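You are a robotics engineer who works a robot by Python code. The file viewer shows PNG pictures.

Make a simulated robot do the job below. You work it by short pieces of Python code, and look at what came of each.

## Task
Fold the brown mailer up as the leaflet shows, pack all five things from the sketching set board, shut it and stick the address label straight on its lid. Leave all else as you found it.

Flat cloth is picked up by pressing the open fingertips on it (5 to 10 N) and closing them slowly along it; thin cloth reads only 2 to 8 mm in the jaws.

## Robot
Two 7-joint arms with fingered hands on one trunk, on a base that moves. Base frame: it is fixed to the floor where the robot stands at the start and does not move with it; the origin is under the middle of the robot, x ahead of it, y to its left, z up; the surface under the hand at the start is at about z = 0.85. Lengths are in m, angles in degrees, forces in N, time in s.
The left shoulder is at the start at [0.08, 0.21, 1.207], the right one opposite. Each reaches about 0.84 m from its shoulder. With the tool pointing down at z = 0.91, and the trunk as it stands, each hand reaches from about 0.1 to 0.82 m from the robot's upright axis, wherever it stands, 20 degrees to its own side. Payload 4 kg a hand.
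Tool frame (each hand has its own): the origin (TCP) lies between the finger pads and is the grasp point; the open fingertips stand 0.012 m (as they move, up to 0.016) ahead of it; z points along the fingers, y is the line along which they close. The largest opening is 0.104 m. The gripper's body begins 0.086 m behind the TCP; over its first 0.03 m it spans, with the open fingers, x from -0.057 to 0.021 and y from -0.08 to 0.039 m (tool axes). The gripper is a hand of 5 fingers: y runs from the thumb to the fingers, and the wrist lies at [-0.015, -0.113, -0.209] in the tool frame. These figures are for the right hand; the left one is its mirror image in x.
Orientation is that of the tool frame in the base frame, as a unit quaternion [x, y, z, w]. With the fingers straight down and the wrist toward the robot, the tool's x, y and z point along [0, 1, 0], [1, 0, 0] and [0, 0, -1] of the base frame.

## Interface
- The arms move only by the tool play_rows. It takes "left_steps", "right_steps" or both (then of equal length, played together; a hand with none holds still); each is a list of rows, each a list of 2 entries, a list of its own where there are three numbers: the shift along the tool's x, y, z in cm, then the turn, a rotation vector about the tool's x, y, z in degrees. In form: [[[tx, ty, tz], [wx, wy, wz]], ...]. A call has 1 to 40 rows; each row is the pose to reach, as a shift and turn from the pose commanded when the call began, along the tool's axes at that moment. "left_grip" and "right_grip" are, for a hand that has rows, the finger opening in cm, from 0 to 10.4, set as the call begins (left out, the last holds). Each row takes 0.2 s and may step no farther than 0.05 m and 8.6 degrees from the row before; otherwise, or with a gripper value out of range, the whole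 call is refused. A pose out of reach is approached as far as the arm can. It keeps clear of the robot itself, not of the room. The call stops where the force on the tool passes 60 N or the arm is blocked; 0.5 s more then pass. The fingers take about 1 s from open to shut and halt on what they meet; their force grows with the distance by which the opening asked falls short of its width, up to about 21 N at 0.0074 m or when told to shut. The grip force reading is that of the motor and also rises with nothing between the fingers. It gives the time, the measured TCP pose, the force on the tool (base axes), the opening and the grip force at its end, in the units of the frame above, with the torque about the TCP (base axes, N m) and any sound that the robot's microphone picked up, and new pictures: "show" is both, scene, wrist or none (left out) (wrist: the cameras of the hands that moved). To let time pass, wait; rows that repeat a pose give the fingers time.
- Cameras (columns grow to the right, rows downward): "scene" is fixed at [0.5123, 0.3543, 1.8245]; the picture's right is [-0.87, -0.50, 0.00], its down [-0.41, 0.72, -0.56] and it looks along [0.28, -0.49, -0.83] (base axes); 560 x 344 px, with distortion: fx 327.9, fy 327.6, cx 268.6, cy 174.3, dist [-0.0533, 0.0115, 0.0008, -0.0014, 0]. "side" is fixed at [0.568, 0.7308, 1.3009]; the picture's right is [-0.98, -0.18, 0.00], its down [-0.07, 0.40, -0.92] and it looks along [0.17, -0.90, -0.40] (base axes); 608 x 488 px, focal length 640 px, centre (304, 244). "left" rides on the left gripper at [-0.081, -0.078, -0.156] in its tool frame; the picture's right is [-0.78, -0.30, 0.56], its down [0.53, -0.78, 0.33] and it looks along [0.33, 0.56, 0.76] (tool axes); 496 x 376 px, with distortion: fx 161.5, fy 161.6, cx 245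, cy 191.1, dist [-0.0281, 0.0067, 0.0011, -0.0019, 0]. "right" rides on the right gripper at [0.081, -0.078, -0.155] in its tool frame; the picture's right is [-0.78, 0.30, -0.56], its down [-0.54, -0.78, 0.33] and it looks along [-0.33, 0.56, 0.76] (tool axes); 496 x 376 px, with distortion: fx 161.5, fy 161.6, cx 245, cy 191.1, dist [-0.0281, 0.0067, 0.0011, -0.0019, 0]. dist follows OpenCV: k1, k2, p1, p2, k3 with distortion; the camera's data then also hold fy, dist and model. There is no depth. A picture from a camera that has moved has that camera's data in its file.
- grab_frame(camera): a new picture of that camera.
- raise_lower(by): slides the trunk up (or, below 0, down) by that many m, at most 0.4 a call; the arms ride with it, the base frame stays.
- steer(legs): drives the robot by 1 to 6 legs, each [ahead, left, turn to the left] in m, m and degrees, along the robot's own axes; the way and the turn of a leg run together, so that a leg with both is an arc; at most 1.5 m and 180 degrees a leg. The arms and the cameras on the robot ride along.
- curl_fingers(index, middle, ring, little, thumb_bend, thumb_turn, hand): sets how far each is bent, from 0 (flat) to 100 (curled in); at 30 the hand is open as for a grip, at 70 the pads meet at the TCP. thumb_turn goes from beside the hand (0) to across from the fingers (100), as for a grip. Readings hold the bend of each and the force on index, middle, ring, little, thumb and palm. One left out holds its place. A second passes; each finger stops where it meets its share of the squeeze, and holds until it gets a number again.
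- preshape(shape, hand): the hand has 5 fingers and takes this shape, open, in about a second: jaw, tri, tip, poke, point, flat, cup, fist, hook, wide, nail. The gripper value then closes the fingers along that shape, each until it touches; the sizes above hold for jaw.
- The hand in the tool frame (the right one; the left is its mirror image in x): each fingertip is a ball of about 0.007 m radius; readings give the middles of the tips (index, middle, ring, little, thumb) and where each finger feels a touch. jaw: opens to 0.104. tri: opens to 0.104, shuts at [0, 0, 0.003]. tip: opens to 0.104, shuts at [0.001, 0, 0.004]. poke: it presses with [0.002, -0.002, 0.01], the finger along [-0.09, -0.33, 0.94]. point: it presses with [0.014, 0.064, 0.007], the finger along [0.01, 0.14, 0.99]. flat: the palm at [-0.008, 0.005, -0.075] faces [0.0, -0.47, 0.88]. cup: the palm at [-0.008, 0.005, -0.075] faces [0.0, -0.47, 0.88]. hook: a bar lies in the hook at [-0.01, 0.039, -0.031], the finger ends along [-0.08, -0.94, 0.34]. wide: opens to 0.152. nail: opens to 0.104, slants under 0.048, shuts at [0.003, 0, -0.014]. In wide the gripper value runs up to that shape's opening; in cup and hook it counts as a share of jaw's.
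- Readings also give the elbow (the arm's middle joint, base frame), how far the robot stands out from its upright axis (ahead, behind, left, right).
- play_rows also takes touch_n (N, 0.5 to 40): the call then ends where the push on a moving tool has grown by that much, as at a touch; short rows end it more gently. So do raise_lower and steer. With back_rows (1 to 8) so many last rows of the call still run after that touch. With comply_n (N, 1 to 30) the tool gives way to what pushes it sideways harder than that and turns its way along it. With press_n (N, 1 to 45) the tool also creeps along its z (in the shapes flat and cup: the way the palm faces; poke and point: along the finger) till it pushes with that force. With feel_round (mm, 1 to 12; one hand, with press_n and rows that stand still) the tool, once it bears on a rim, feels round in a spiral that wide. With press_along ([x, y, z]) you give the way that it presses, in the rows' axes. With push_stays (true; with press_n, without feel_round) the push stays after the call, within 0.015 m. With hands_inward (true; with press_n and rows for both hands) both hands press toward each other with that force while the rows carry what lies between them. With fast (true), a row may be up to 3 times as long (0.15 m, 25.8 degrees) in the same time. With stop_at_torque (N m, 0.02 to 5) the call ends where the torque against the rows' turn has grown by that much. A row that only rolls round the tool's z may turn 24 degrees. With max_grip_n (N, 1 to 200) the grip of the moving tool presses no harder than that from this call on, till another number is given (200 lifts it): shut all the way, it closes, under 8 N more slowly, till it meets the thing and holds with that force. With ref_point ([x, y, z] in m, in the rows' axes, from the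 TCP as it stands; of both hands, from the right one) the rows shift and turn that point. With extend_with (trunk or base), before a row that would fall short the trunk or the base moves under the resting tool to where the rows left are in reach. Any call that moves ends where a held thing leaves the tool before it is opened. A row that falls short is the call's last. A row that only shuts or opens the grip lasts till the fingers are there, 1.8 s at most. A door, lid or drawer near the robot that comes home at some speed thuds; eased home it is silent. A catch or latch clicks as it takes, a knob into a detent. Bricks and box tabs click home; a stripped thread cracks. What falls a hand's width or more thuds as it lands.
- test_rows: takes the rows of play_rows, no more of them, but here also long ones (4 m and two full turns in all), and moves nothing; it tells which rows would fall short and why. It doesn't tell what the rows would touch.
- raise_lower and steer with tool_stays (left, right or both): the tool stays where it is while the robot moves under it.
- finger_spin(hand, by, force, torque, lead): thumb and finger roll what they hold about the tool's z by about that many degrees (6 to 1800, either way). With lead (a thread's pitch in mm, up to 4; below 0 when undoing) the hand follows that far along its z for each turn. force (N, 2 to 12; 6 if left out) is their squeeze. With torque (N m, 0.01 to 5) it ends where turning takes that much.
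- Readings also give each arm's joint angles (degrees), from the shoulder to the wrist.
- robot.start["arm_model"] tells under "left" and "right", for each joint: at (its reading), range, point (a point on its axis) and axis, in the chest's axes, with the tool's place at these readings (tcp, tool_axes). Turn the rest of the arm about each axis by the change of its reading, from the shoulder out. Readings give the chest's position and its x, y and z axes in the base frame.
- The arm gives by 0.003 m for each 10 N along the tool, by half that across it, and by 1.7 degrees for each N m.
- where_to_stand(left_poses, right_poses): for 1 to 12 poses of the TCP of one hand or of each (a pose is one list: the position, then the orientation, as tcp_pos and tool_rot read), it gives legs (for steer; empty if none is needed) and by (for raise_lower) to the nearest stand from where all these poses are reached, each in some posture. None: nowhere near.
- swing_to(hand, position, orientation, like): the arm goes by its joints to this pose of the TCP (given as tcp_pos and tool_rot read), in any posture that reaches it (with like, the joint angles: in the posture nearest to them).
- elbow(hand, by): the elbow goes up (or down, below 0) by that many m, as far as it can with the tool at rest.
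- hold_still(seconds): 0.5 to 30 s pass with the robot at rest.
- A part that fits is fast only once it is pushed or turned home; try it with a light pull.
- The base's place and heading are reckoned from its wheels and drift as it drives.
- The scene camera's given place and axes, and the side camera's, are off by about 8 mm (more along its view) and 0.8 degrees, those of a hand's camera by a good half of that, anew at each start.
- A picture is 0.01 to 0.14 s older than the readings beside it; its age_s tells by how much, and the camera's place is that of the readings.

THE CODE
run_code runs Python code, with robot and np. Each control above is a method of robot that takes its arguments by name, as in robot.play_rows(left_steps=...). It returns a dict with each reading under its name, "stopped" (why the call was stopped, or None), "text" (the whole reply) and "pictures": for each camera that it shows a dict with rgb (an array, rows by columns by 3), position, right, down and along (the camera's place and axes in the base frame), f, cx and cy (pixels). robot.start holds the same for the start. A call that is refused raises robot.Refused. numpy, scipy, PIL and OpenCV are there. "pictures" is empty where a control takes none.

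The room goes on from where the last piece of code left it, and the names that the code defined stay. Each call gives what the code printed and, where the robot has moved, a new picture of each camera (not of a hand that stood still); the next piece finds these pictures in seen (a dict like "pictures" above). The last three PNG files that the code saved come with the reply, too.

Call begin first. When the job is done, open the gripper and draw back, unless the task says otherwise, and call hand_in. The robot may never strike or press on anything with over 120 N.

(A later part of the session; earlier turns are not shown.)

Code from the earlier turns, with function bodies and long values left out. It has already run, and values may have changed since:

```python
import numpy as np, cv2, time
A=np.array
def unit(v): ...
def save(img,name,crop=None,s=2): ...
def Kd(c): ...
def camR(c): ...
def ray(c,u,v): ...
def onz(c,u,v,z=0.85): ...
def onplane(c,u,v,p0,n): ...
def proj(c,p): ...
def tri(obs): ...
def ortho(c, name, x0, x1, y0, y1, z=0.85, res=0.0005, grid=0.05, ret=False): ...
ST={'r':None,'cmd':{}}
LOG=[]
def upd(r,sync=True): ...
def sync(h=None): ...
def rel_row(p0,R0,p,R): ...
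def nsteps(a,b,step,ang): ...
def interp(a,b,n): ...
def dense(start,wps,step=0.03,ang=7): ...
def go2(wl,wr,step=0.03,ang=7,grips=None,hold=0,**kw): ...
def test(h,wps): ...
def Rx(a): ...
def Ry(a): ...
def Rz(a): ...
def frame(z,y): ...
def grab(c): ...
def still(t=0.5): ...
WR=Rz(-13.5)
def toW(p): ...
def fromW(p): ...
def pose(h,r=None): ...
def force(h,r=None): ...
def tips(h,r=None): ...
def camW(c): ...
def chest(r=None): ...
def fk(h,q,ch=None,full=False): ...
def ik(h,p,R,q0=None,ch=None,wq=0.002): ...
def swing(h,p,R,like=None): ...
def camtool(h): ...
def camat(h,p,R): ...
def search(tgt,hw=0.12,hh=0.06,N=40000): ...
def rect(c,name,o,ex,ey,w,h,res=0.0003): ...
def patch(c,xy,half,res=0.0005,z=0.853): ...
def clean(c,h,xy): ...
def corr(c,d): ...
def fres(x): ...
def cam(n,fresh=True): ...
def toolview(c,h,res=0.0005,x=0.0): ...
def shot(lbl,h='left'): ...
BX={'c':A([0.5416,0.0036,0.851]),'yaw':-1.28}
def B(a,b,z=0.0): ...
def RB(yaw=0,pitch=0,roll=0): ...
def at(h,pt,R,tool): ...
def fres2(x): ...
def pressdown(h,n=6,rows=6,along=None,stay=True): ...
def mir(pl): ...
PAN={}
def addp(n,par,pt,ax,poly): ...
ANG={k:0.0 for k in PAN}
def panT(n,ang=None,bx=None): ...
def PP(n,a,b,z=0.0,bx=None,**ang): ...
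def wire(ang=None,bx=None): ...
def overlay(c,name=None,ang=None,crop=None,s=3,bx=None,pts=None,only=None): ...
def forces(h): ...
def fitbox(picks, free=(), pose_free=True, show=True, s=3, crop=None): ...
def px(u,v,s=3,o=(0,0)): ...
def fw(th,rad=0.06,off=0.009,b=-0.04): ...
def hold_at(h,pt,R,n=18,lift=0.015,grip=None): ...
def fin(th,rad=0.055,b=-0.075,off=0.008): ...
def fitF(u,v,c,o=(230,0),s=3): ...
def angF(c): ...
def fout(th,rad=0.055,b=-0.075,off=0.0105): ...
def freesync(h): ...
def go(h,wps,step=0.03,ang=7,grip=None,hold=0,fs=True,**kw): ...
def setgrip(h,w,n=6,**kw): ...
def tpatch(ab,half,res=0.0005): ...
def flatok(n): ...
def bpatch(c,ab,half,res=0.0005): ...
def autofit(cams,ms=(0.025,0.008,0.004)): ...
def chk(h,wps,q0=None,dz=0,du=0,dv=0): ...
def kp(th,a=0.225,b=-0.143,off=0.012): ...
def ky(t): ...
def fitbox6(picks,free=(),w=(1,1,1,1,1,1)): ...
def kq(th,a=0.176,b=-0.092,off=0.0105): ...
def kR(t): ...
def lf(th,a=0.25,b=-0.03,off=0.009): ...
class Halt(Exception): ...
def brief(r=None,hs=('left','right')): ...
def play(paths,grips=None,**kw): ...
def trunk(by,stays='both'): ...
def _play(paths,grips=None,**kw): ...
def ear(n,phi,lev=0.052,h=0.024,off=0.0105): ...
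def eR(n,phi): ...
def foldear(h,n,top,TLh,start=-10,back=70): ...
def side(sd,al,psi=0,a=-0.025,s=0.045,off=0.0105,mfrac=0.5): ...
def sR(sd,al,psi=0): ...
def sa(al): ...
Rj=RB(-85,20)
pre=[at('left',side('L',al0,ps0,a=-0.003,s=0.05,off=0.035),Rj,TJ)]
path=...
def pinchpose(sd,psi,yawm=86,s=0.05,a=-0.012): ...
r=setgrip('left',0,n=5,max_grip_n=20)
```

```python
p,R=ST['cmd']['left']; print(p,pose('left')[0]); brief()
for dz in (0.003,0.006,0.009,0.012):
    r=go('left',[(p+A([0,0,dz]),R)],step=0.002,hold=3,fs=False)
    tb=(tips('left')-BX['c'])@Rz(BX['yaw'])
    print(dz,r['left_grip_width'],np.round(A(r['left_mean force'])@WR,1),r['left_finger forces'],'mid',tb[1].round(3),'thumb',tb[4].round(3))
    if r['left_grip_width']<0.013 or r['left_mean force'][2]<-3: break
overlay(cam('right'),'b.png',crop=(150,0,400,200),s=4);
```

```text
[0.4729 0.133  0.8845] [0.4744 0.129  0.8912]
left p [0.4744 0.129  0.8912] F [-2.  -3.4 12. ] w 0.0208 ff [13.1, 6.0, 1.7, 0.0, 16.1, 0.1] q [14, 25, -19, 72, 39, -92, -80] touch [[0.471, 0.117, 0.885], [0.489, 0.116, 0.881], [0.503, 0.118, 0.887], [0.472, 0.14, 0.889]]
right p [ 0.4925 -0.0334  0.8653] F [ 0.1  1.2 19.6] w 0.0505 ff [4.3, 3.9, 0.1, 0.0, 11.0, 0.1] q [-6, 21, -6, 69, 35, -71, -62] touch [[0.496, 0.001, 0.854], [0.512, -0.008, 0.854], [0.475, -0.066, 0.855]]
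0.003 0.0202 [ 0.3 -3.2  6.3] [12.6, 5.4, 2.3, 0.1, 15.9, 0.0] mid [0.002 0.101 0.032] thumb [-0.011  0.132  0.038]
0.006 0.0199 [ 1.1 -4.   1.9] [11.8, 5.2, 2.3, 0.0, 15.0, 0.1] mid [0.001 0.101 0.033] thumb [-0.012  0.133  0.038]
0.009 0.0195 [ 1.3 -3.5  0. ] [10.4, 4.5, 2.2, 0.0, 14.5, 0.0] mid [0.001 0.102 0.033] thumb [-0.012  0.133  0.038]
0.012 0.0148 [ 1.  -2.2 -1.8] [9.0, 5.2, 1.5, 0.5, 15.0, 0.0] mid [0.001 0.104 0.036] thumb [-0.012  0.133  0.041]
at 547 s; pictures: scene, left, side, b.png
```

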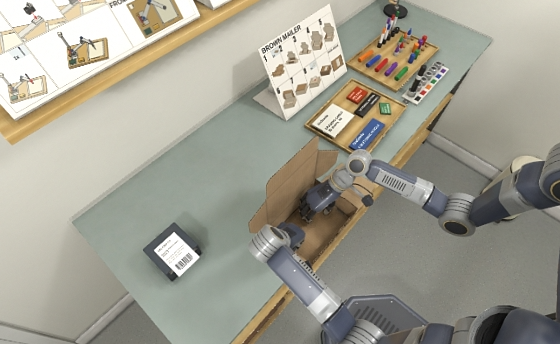

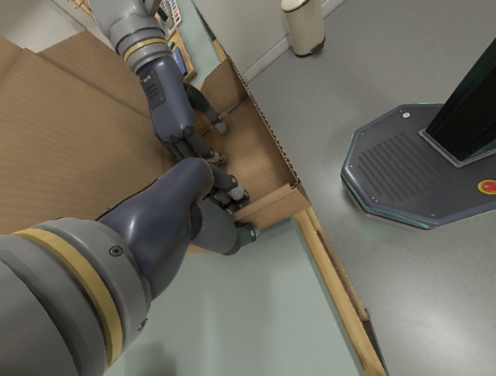

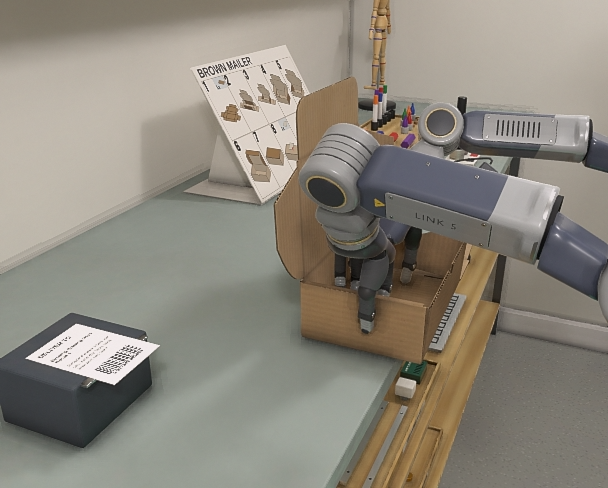

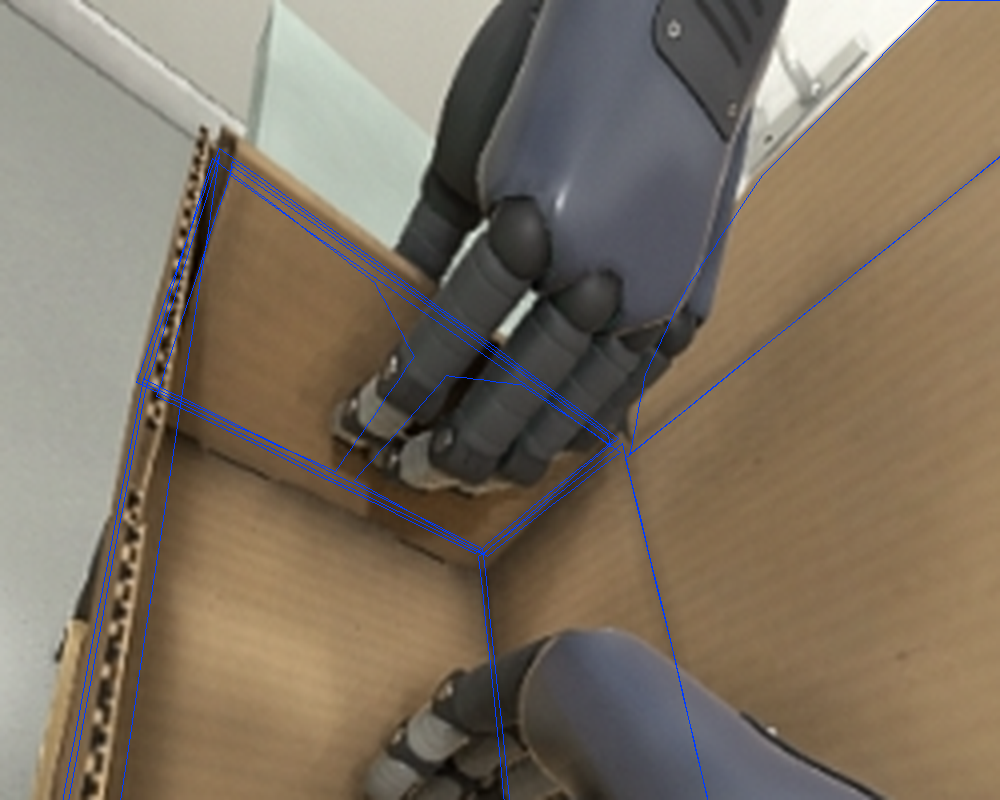

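```python
for dz in (0.0135,0.015,0.0165,0.018):
    r=go('left',[(p+A([0,0,dz]),R)],step=0.002,hold=4,fs=False)
    tb=(tips('left')-BX['c'])@Rz(BX['yaw'])
    print(dz,r['left_grip_width'],np.round(A(r['left_mean force'])@WR,1),r['left_finger forces'],'mid',tb[1].round(3),'thumb',tb[4].round(3))
    if r['left_grip_width']<0.0095 or r['left_mean force'][2]<-5: break
print([l for l in r['text'].split('\n') if not l.startswith(('left_','right_'))][5:])
overlay(cam('right'),'b.png',crop=(150,0,400,200),s=4);
```

```text
0.0135 0.0141 [-0.3 -1.6 -2.1] [8.1, 4.1, 1.8, 1.2, 15.0, 0.0] mid [-0.     0.104  0.038] thumb [-0.013  0.133  0.042]
0.015 0.0139 [ 0.2 -0.9 -3.2] [7.8, 3.6, 1.7, 1.2, 14.5, 0.1] mid [0.001 0.105 0.04 ] thumb [-0.012  0.132  0.045]
0.0165 0.0119 [-0.2 -0.3 -3.1] [8.0, 3.8, 0.9, 1.2, 14.8, 0.0] mid [-0.001  0.107  0.039] thumb [-0.013  0.132  0.044]
0.018 0.0116 [ 0.8  0.7 -4.2] [7.7, 3.5, 0.7, 1.1, 14.1, 0.0] mid [-0.001  0.109  0.042] thumb [-0.012  0.132  0.047]
['chest position: [0.1271, 0.0106, 1.3386]', 'chest axes: [[0.9717, -0.2362, -0.0011], [0.2362, 0.9717, -0.0004], [0.0012, 0.0001, 1.0]]']
at 552 s; pictures: scene, left, side, b.png
```

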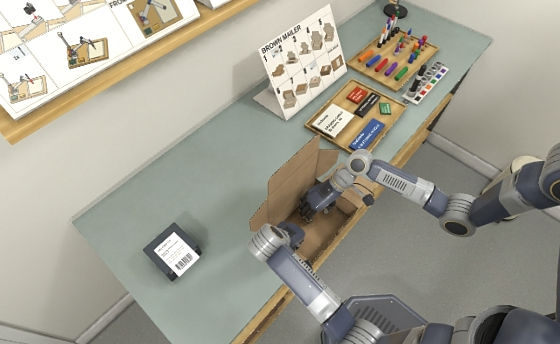

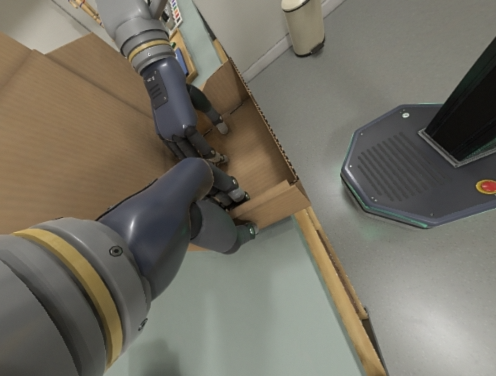

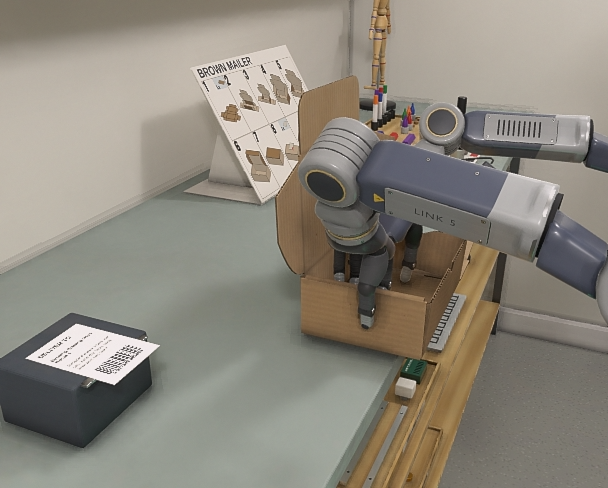

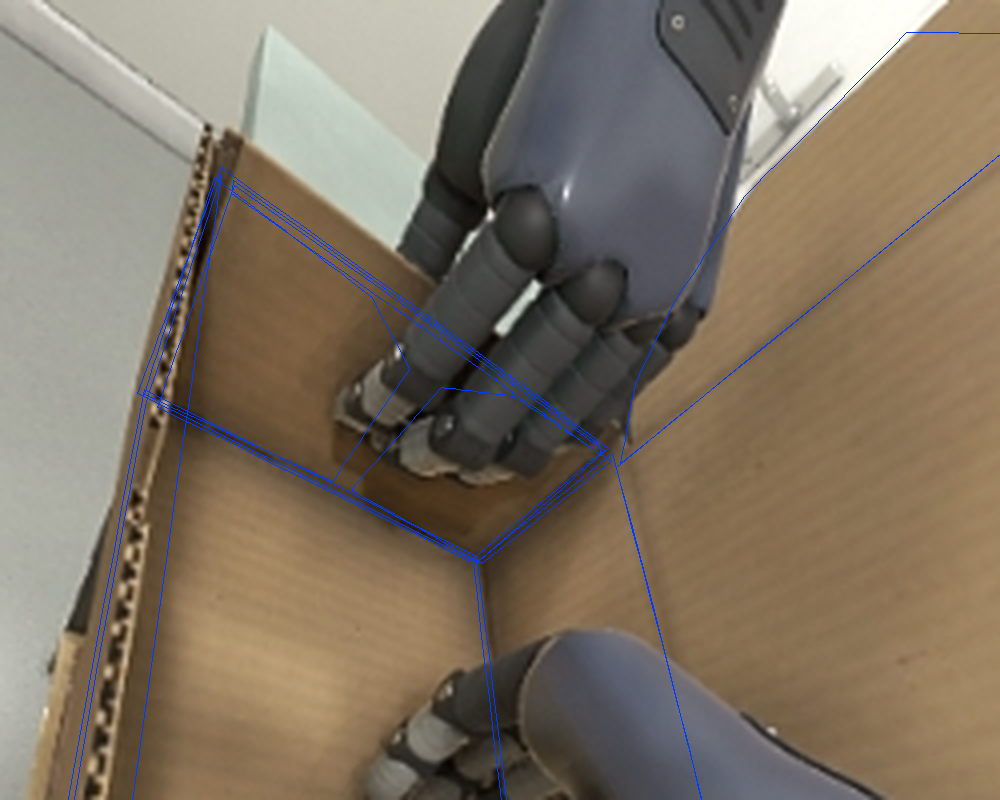

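```python
save(cam('right'),'a.png',crop=(170,70,300,160),s=8)
for dz in (0.014,0.011,0.008,0.005):
    r=go('left',[(p+A([0,0,dz]),R)],step=0.002,hold=3,fs=False)
    tb=(tips('left')-BX['c'])@Rz(BX['yaw'])
    print(dz,r['left_grip_width'],np.round(A(r['left_mean force'])@WR,1),r['left_finger forces'],'mid',tb[1].round(3),'thumb',tb[4].round(3))
    if r['left_mean force'][2]>4: break
save(cam('right'),'b.png',crop=(170,70,300,160),s=8)
print([l for t in LOG[-14:] for l in t.split('\n') if not l.startswith(('left_','right_','time','chest','robot x','stands','trunk','left joints'))])
```

```text
0.014 0.0113 [ 0.3  2.2 -1.9] [7.3, 3.3, 0.5, 0.7, 14.4, 0.0] mid [-0.     0.109  0.038] thumb [-0.013  0.133  0.043]
0.011 0.0113 [-0.7  3.7 -0.1] [7.0, 3.0, 0.5, 0.7, 15.1, 0.0] mid [0.001 0.109 0.036] thumb [-0.012  0.133  0.041]
0.008 0.0104 [-1.1  3.1  0.1] [8.6, 2.8, 0.3, 1.7, 16.0, 0.1] mid [-0.     0.11   0.035] thumb [-0.012  0.134  0.039]
0.005 0.0106 [-2.1  3.4  2.1] [8.0, 2.7, 0.3, 2.0, 16.8, 0.0] mid [0.001 0.11  0.034] thumb [-0.011  0.133  0.037]
[]
at 557 s; pictures: scene, left, side, a.png, b.png
```

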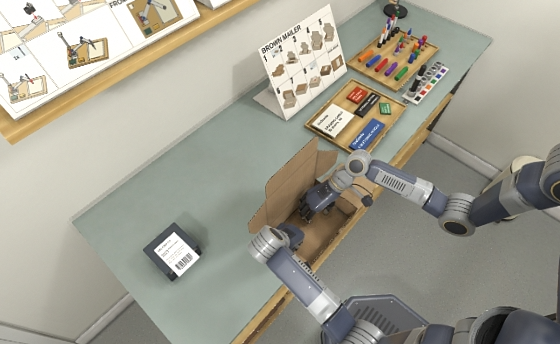

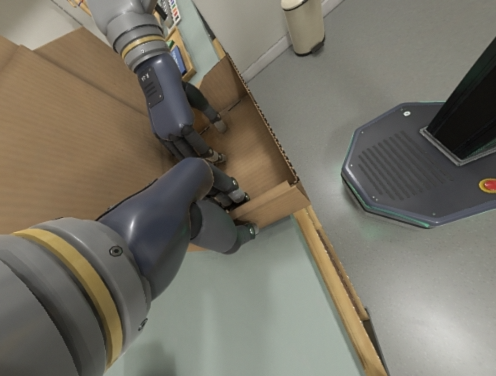

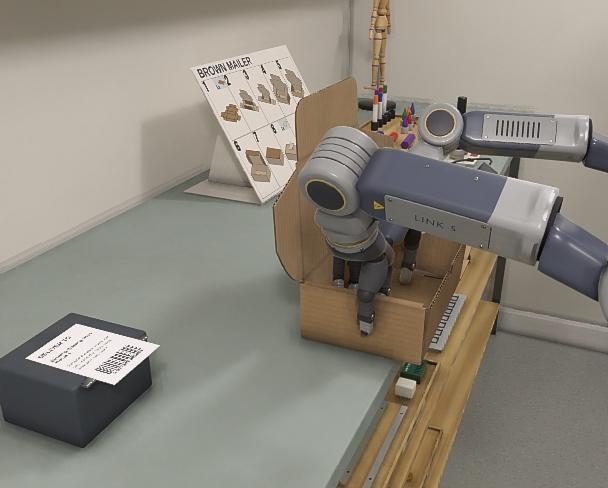

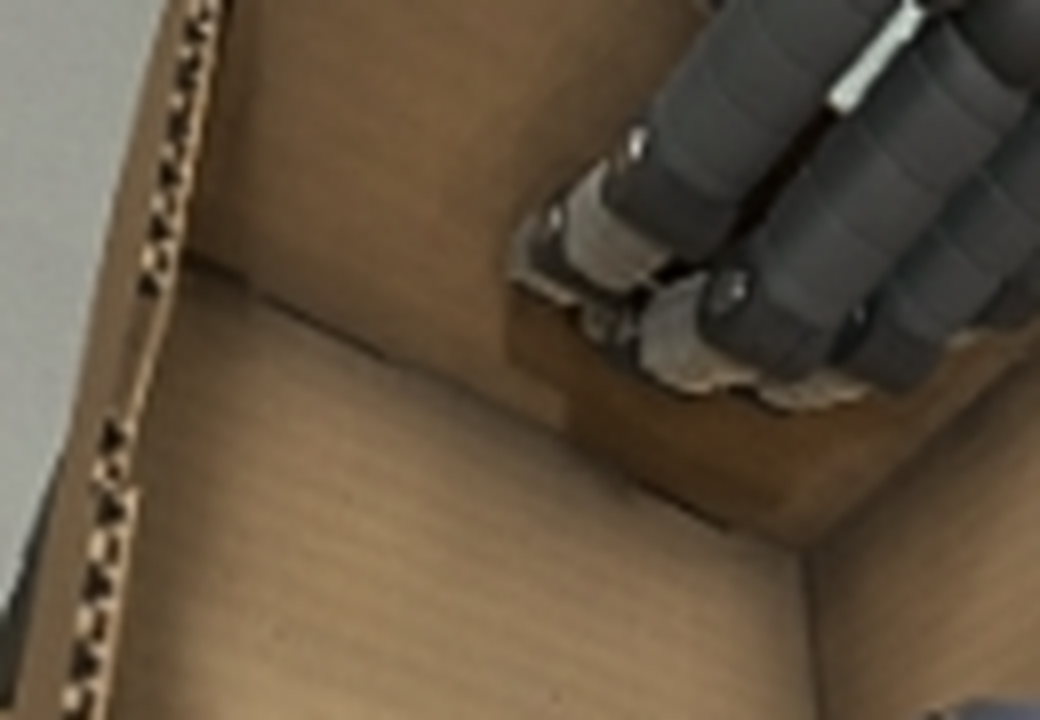

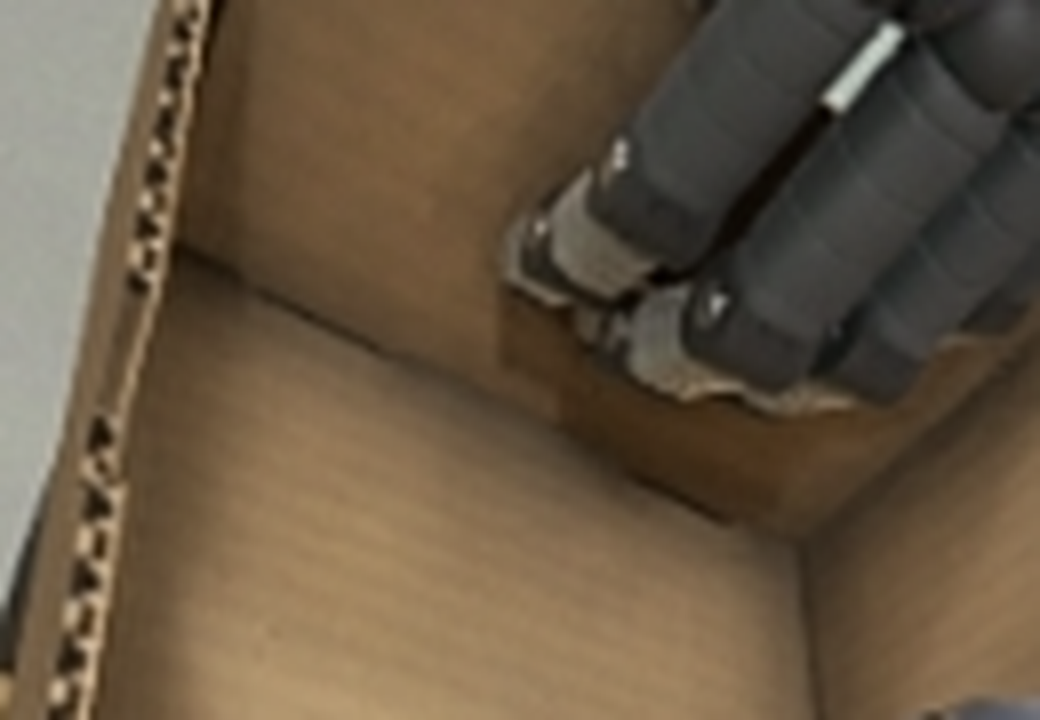

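```python
def rep(tag,h='left'):
    r=ST['r']; tb=(tips(h)-BX['c'])@Rz(BX['yaw'])
    print(tag,r[h+'_grip_width'],np.round(A(r.get(h+'_mean force',r[h+'_ft_force']))@WR,1),r[h+'_finger forces'],'idx',tb[0].round(3),'thumb',tb[4].round(3))
p,R=ST['cmd']['left']; p=p+A([0,0.002,0.003])
r=go('left',[(p,R)],hold=6,grip=0,max_grip_n=200,fs=False); rep('full')
for pt in (-2,2,6,10):
    r=go('left',[(p,RB(-86,pt))],ang=2,hold=4,fs=False); rep(pt)
    if r['left_grip_width']<0.008: break
save(cam('right'),'b.png',crop=(170,70,300,160),s=8)
```

```text
full 0.0087 [0.1 1.6 0. ] [8.5, 3.3, 0.0, 2.1, 16.0, 0.0] idx [-0.018  0.113  0.036] thumb [-0.012  0.133  0.038]
-2 0.0085 [-1.1  2.6 -0.1] [7.9, 2.9, 0.0, 2.9, 16.4, 0.1] idx [-0.019  0.113  0.037] thumb [-0.012  0.133  0.037]
2 0.0083 [-1.3  3.1 -0.3] [7.2, 2.5, 0.2, 4.7, 17.7, 0.0] idx [-0.018  0.114  0.036] thumb [-0.012  0.133  0.037]
6 0.0075 [-0.8  3.7  0.3] [7.1, 2.8, 0.0, 5.3, 18.9, 0.0] idx [-0.018  0.113  0.037] thumb [-0.012  0.132  0.036]
at 563 s; pictures: scene, left, side, b.png
```

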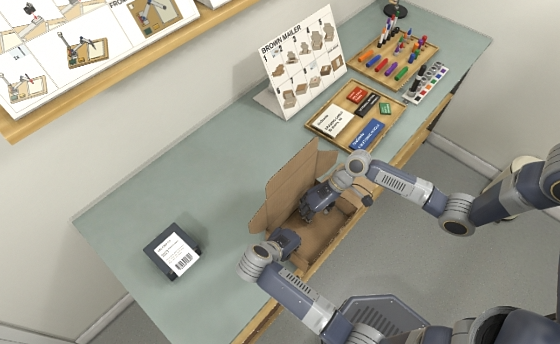

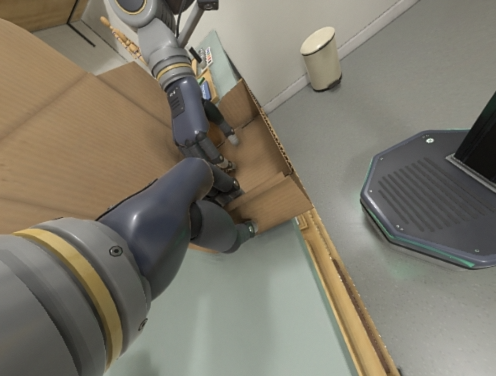

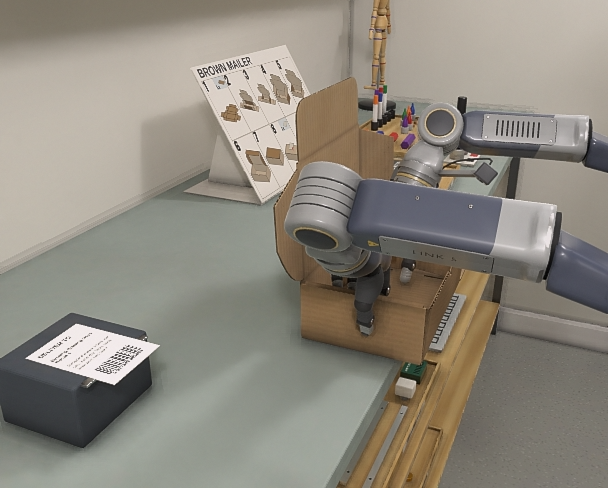

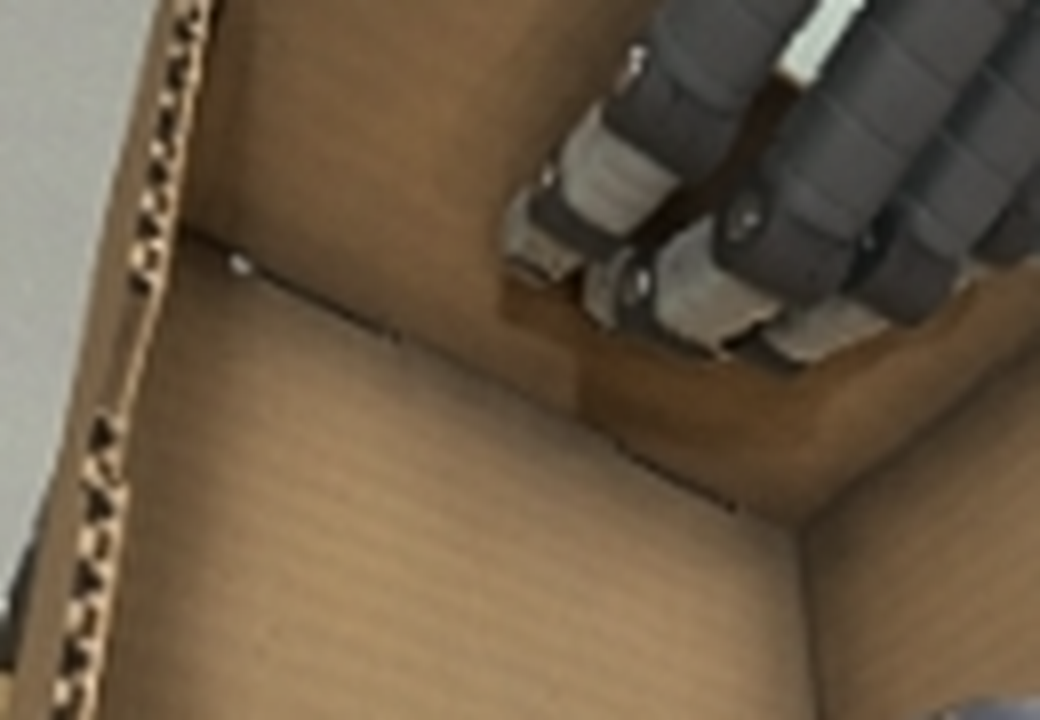

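```python
for pt in (2,-2,-6):
    r=go('left',[(p+A([0,-0.001,-0.002 if pt>-5 else -0.004]),RB(-86,pt))],ang=2,hold=3,fs=False); rep(pt)
save(cam('right'),'a.png',crop=(170,70,300,160),s=8)
r=go('left',[(p+A([0,-0.001,0.0]),RB(-86,0))],ang=2,hold=2,fs=False); rep(0)
r=setgrip('left',2.0,n=5); rep('open 2')
r=setgrip('left',4.0,n=5); rep('open 4')
save(cam('right'),'b.png',crop=(170,70,300,160),s=8)
print([l for t in LOG[-14:] for l in t.split('\n') if not l.startswith(('left_','right_','time','chest','robot x','stands','trunk','left joints'))], set(k for k in r if k not in robot.start))
```

```text
2 0.008 [-0.9  4.   1.8] [7.4, 3.0, 0.1, 4.8, 18.7, 0.0] idx [-0.018  0.113  0.036] thumb [-0.012  0.132  0.037]
-2 0.008 [-1.9  3.5  1.8] [7.4, 3.2, 0.1, 4.6, 18.0, 0.0] idx [-0.017  0.113  0.035] thumb [-0.011  0.132  0.037]
-6 0.008 [-1.8  2.5  3.4] [8.0, 3.4, 0.0, 4.3, 17.9, 0.1] idx [-0.017  0.113  0.034] thumb [-0.011  0.133  0.038]
0 0.0072 [-0.7  3.5 -0.3] [7.4, 2.6, 0.0, 4.5, 17.5, 0.0] idx [-0.017  0.113  0.036] thumb [-0.012  0.134  0.038]
SOUND ['heard: click, click']
open 2 0.0196 [-0.2  0.6 -0.5] [0.0, 0.0, 0.1, 0.1, 0.1, 0.1] idx [-0.015  0.103  0.037] thumb [-0.011  0.138  0.038]
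open 4 0.0384 [ 0.2 -0.   0.1] [0.1, 0.0, 0.0, 0.0, 0.1, 0.0] idx [-0.015  0.093  0.036] thumb [-0.013  0.147  0.037]
['heard: click, click'] {'left_mean force', 'right_still pressing with', 'right_touch', 'right_mean force', "left joints allow a turn about the tool's z of"}
at 572 s; pictures: scene, left, side, a.png, b.png
```

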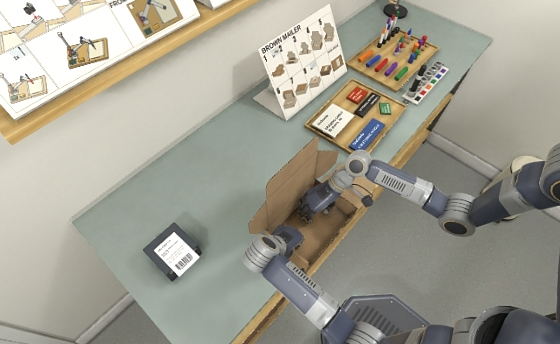

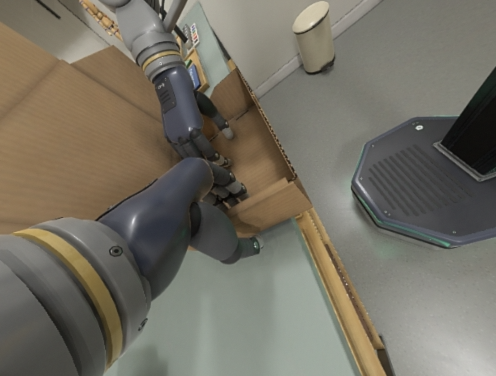

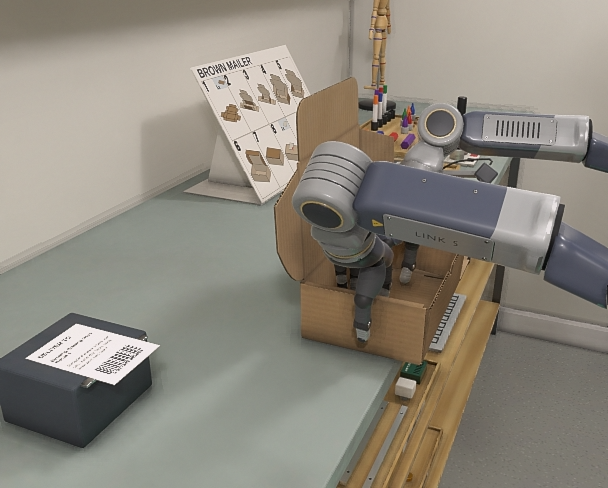

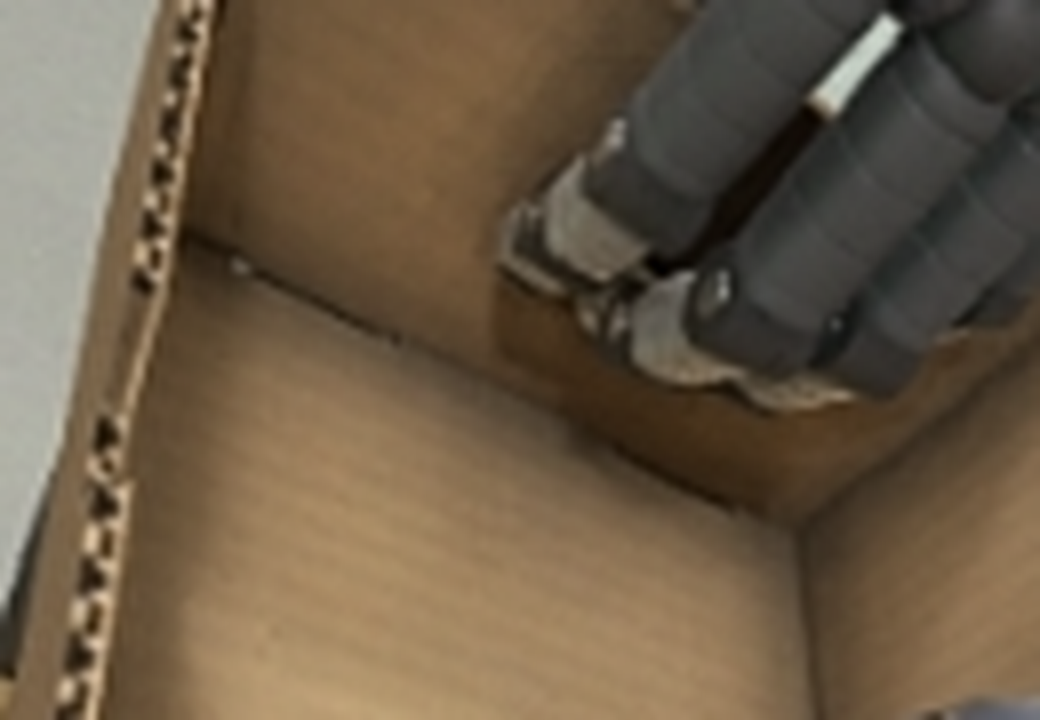

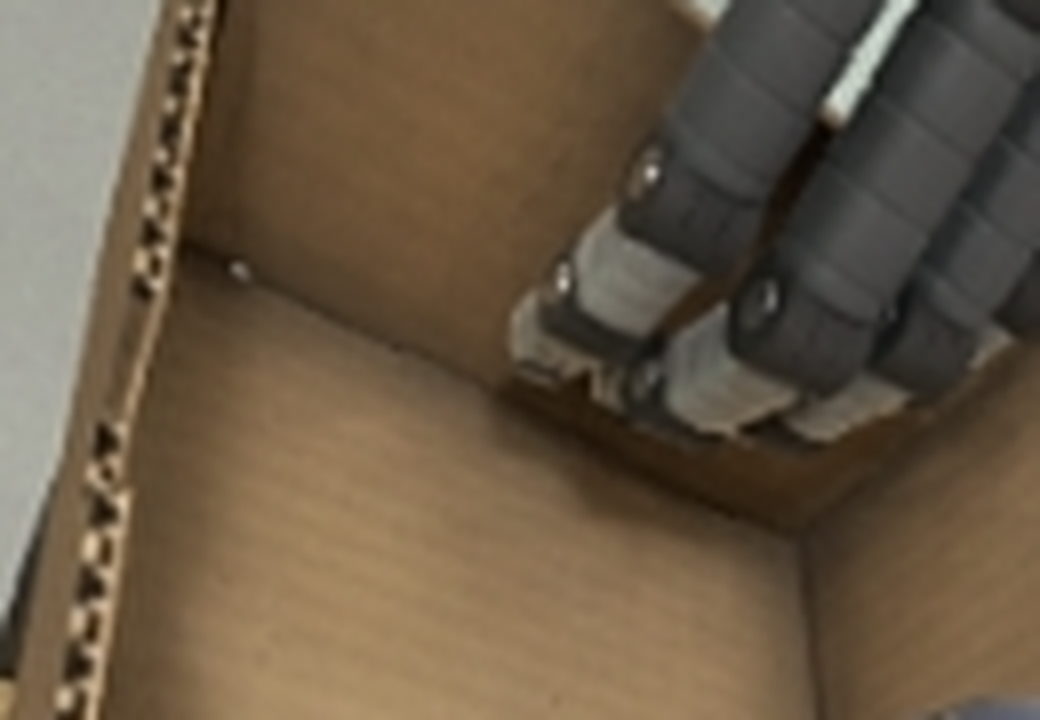

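```python
p,R=ST['cmd']['left']
r=go('left',[(p+A([0,0,0.085]),R)],step=0.012)
r=go('left',[(B(-0.03,0.2,0.15),RB(-50,10))],step=0.02)
sync('right'); p,R=ST['cmd']['right']
r=go('right',[(p+A([0,0,0.02]),R)],step=0.008,fs=False)
r=go('right',[(p+A([-0.02,0,0.12]),R),(B(-0.06,-0.2,0.15),RB(45,10))],step=0.02,hold=2)
cl=cam('left'); cr=cam('right'); cs=cam('side')
ANG.update(F=87,K=86,lid=0)
overlay(cs,'a.png',crop=(250,60,520,400),s=3); overlay(cl,'b.png',s=2.5); overlay(cr,'c.png',s=2.5);
```

```text
!! right off by 0.012 | None
at 582 s; pictures: scene, right, left, side, a.png, b.png, c.png
```

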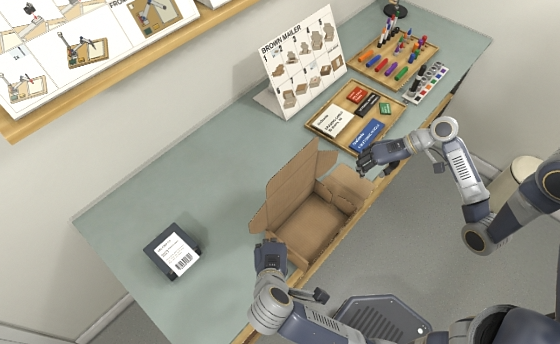

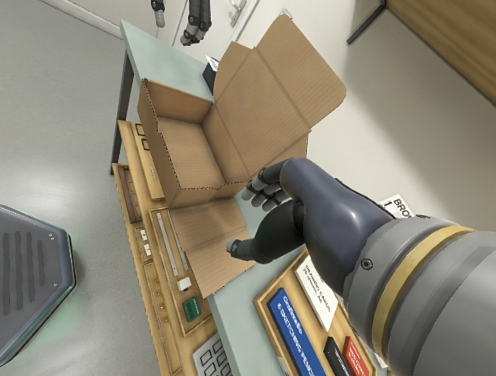

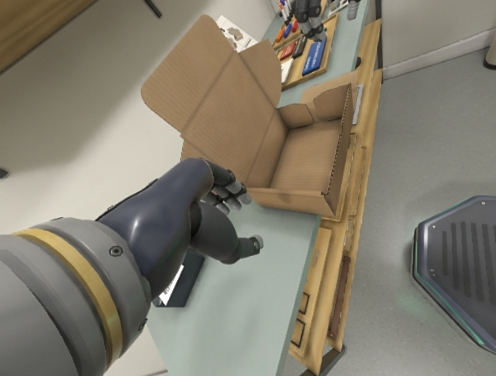

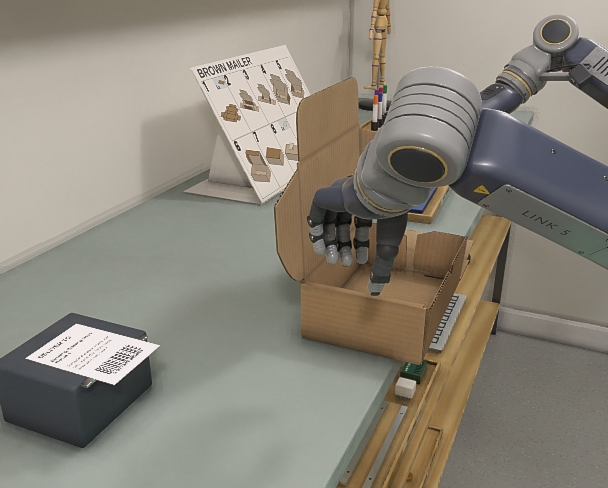

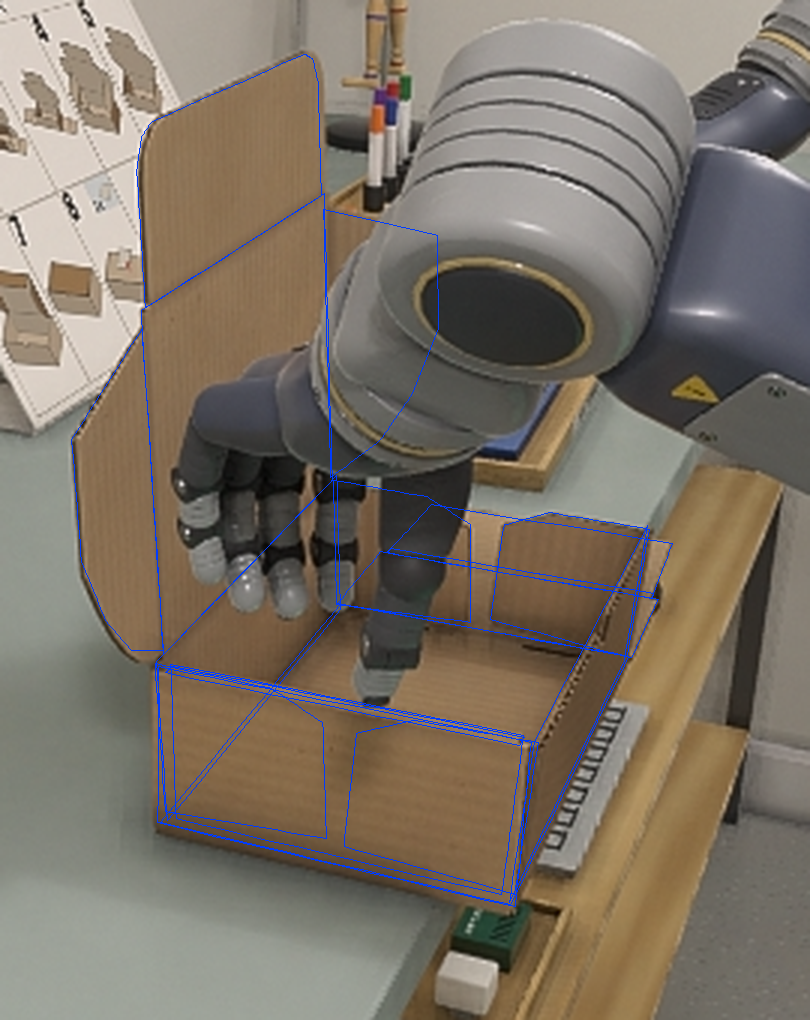

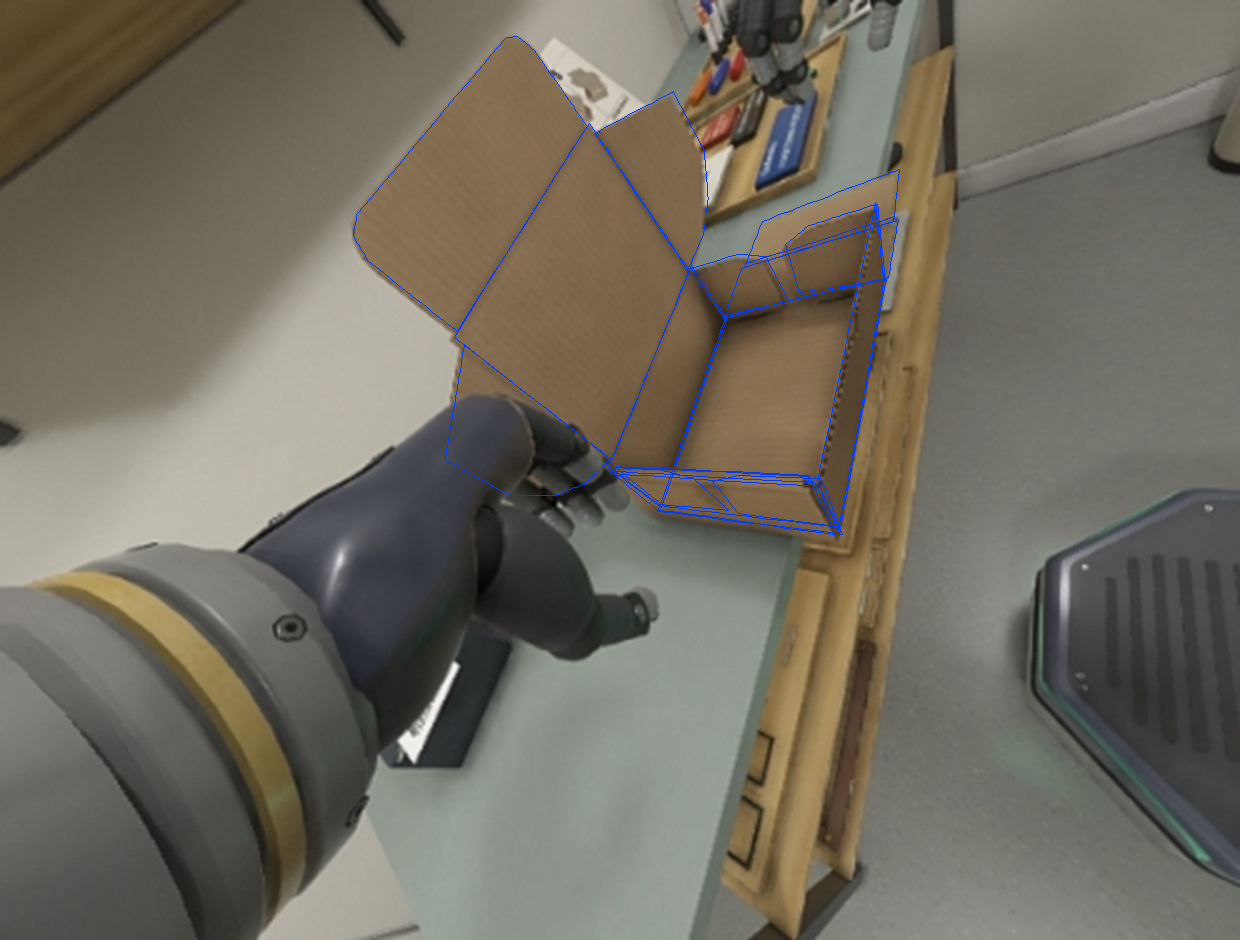

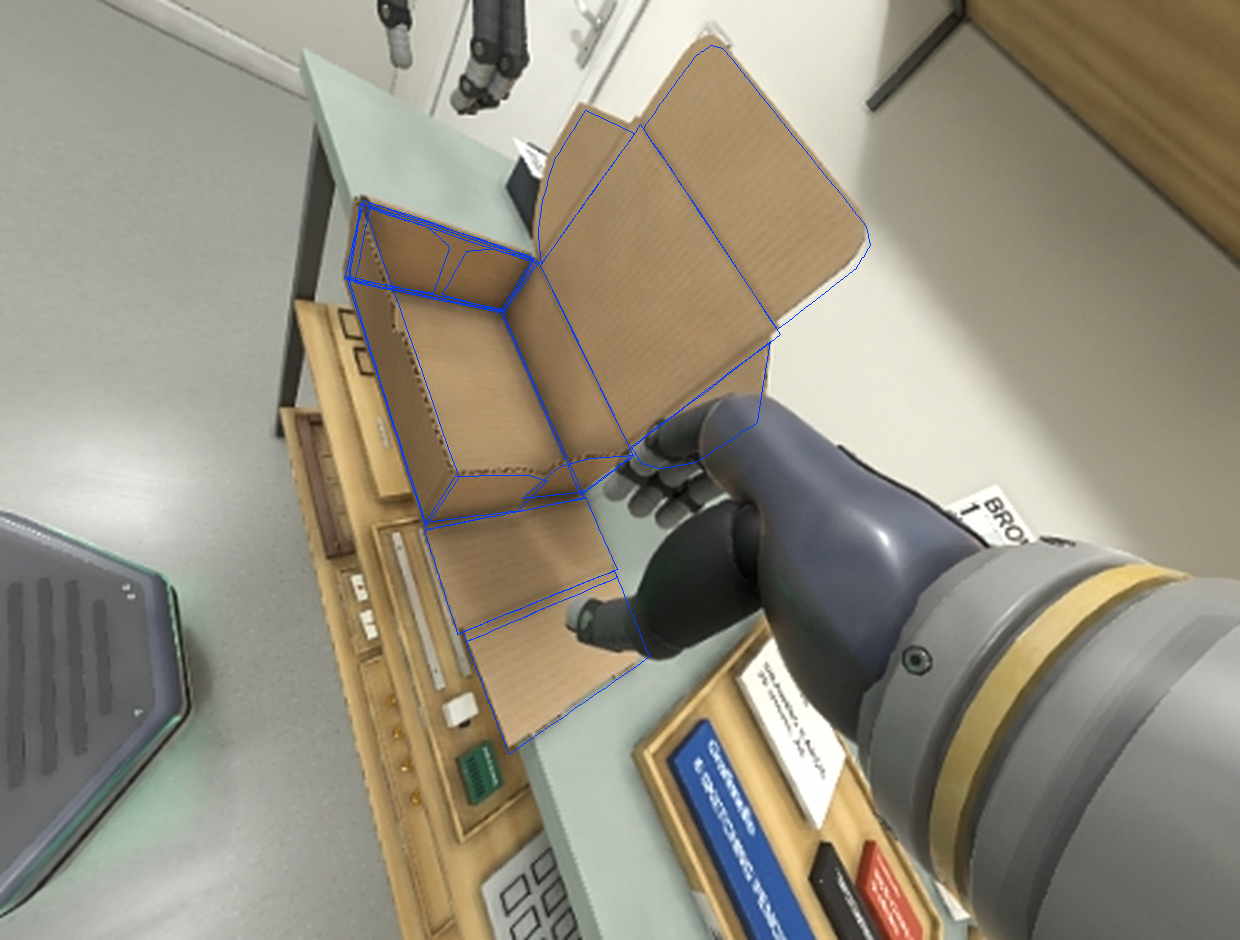

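```python
import inspect
print(ANG, BX)
brief()
c=cam('scene'); save(c['rgb'],'sc.png',None,2)
c=cam('side'); save(c['rgb'],'sd.png',None,2)
```

```text
{'base': 0.0, 'F': 87, 'K': 86, 'lid': 0, 'T': 0.0, 'FL': 90, 'KL': 90, 'DL': 0.0, 'SL': 90, 'ML': 90, 'IL': 90, 'FR': 85, 'KR': 92, 'DR': 39, 'SR': 0.0, 'MR': 0.0, 'IR': 0.0} {'c': array([0.4858, 0.0127, 0.8535]), 'yaw': np.float64(0.45223831838289197)}
left p [0.4545 0.2118 1.0044] F [-0.3  0.2  0.1] w 0.0383 ff [0.0, 0.0, 0.0, 0.0, 0.0, 0.1] q [26, 14, -3, 102, 45, -96, -59] touch []
right p [ 0.427  -0.1886  1.0029] F [-0.2 -0.1  0.1] w 0.0501 ff [0.1, 0.1, 0.0, 0.1, 0.1, 0.0] q [13, 5, 8, 112, 42, -92, -56] touch []
at 582 s; pictures: sc.png, sd.png
```

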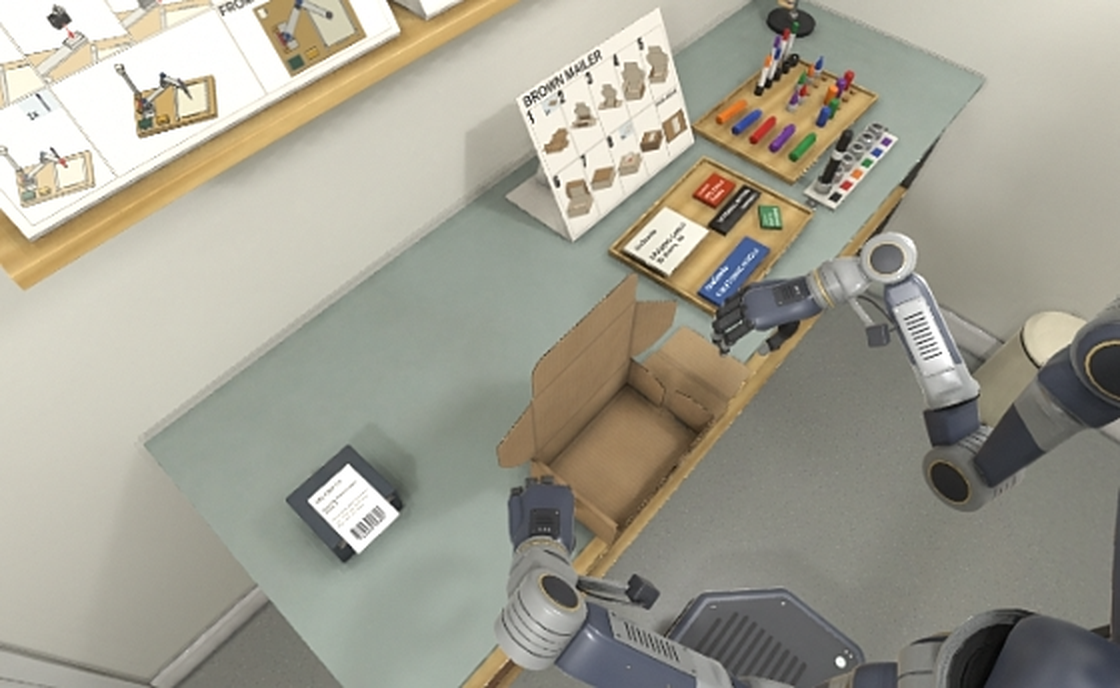

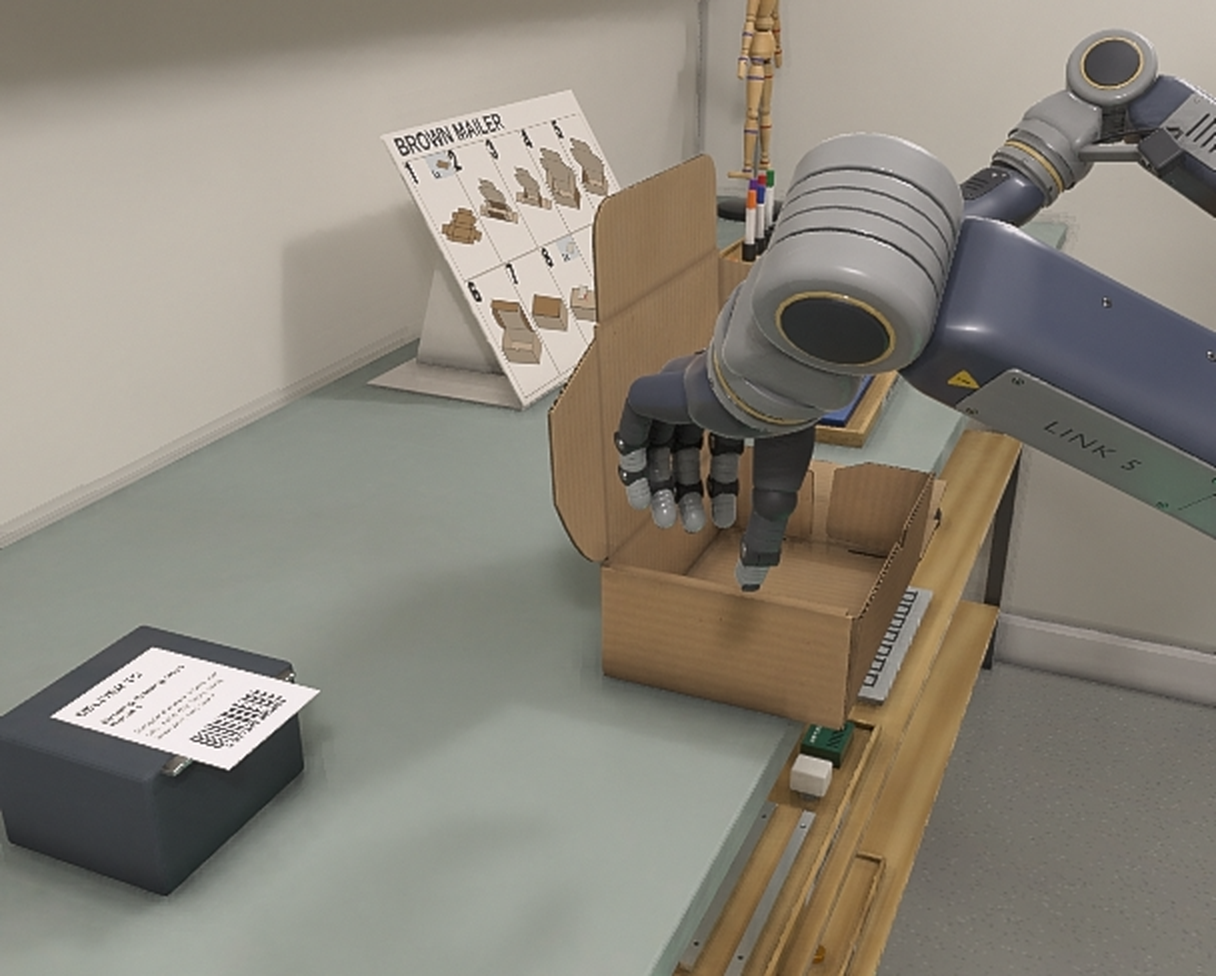

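```python
cl=cam('left'); cr=cam('right'); cs=cam('scene')
overlay(cl,'l.png',s=2); overlay(cr,'r.png',s=2); overlay(cs,'s.png',crop=(230,120,400,290),s=6)
print(PAN if len(str(PAN))<4000 else list(PAN))
print(LOG[-3:] if len(str(LOG[-3:]))<1500 else type(LOG))
```

```text
['base', 'F', 'K', 'lid', 'T', 'FL', 'KL', 'DL', 'SL', 'ML', 'IL', 'FR', 'KR', 'DR', 'SR', 'MR', 'IR']
<class 'list'>
at 582 s; pictures: l.png, r.png, s.png
```

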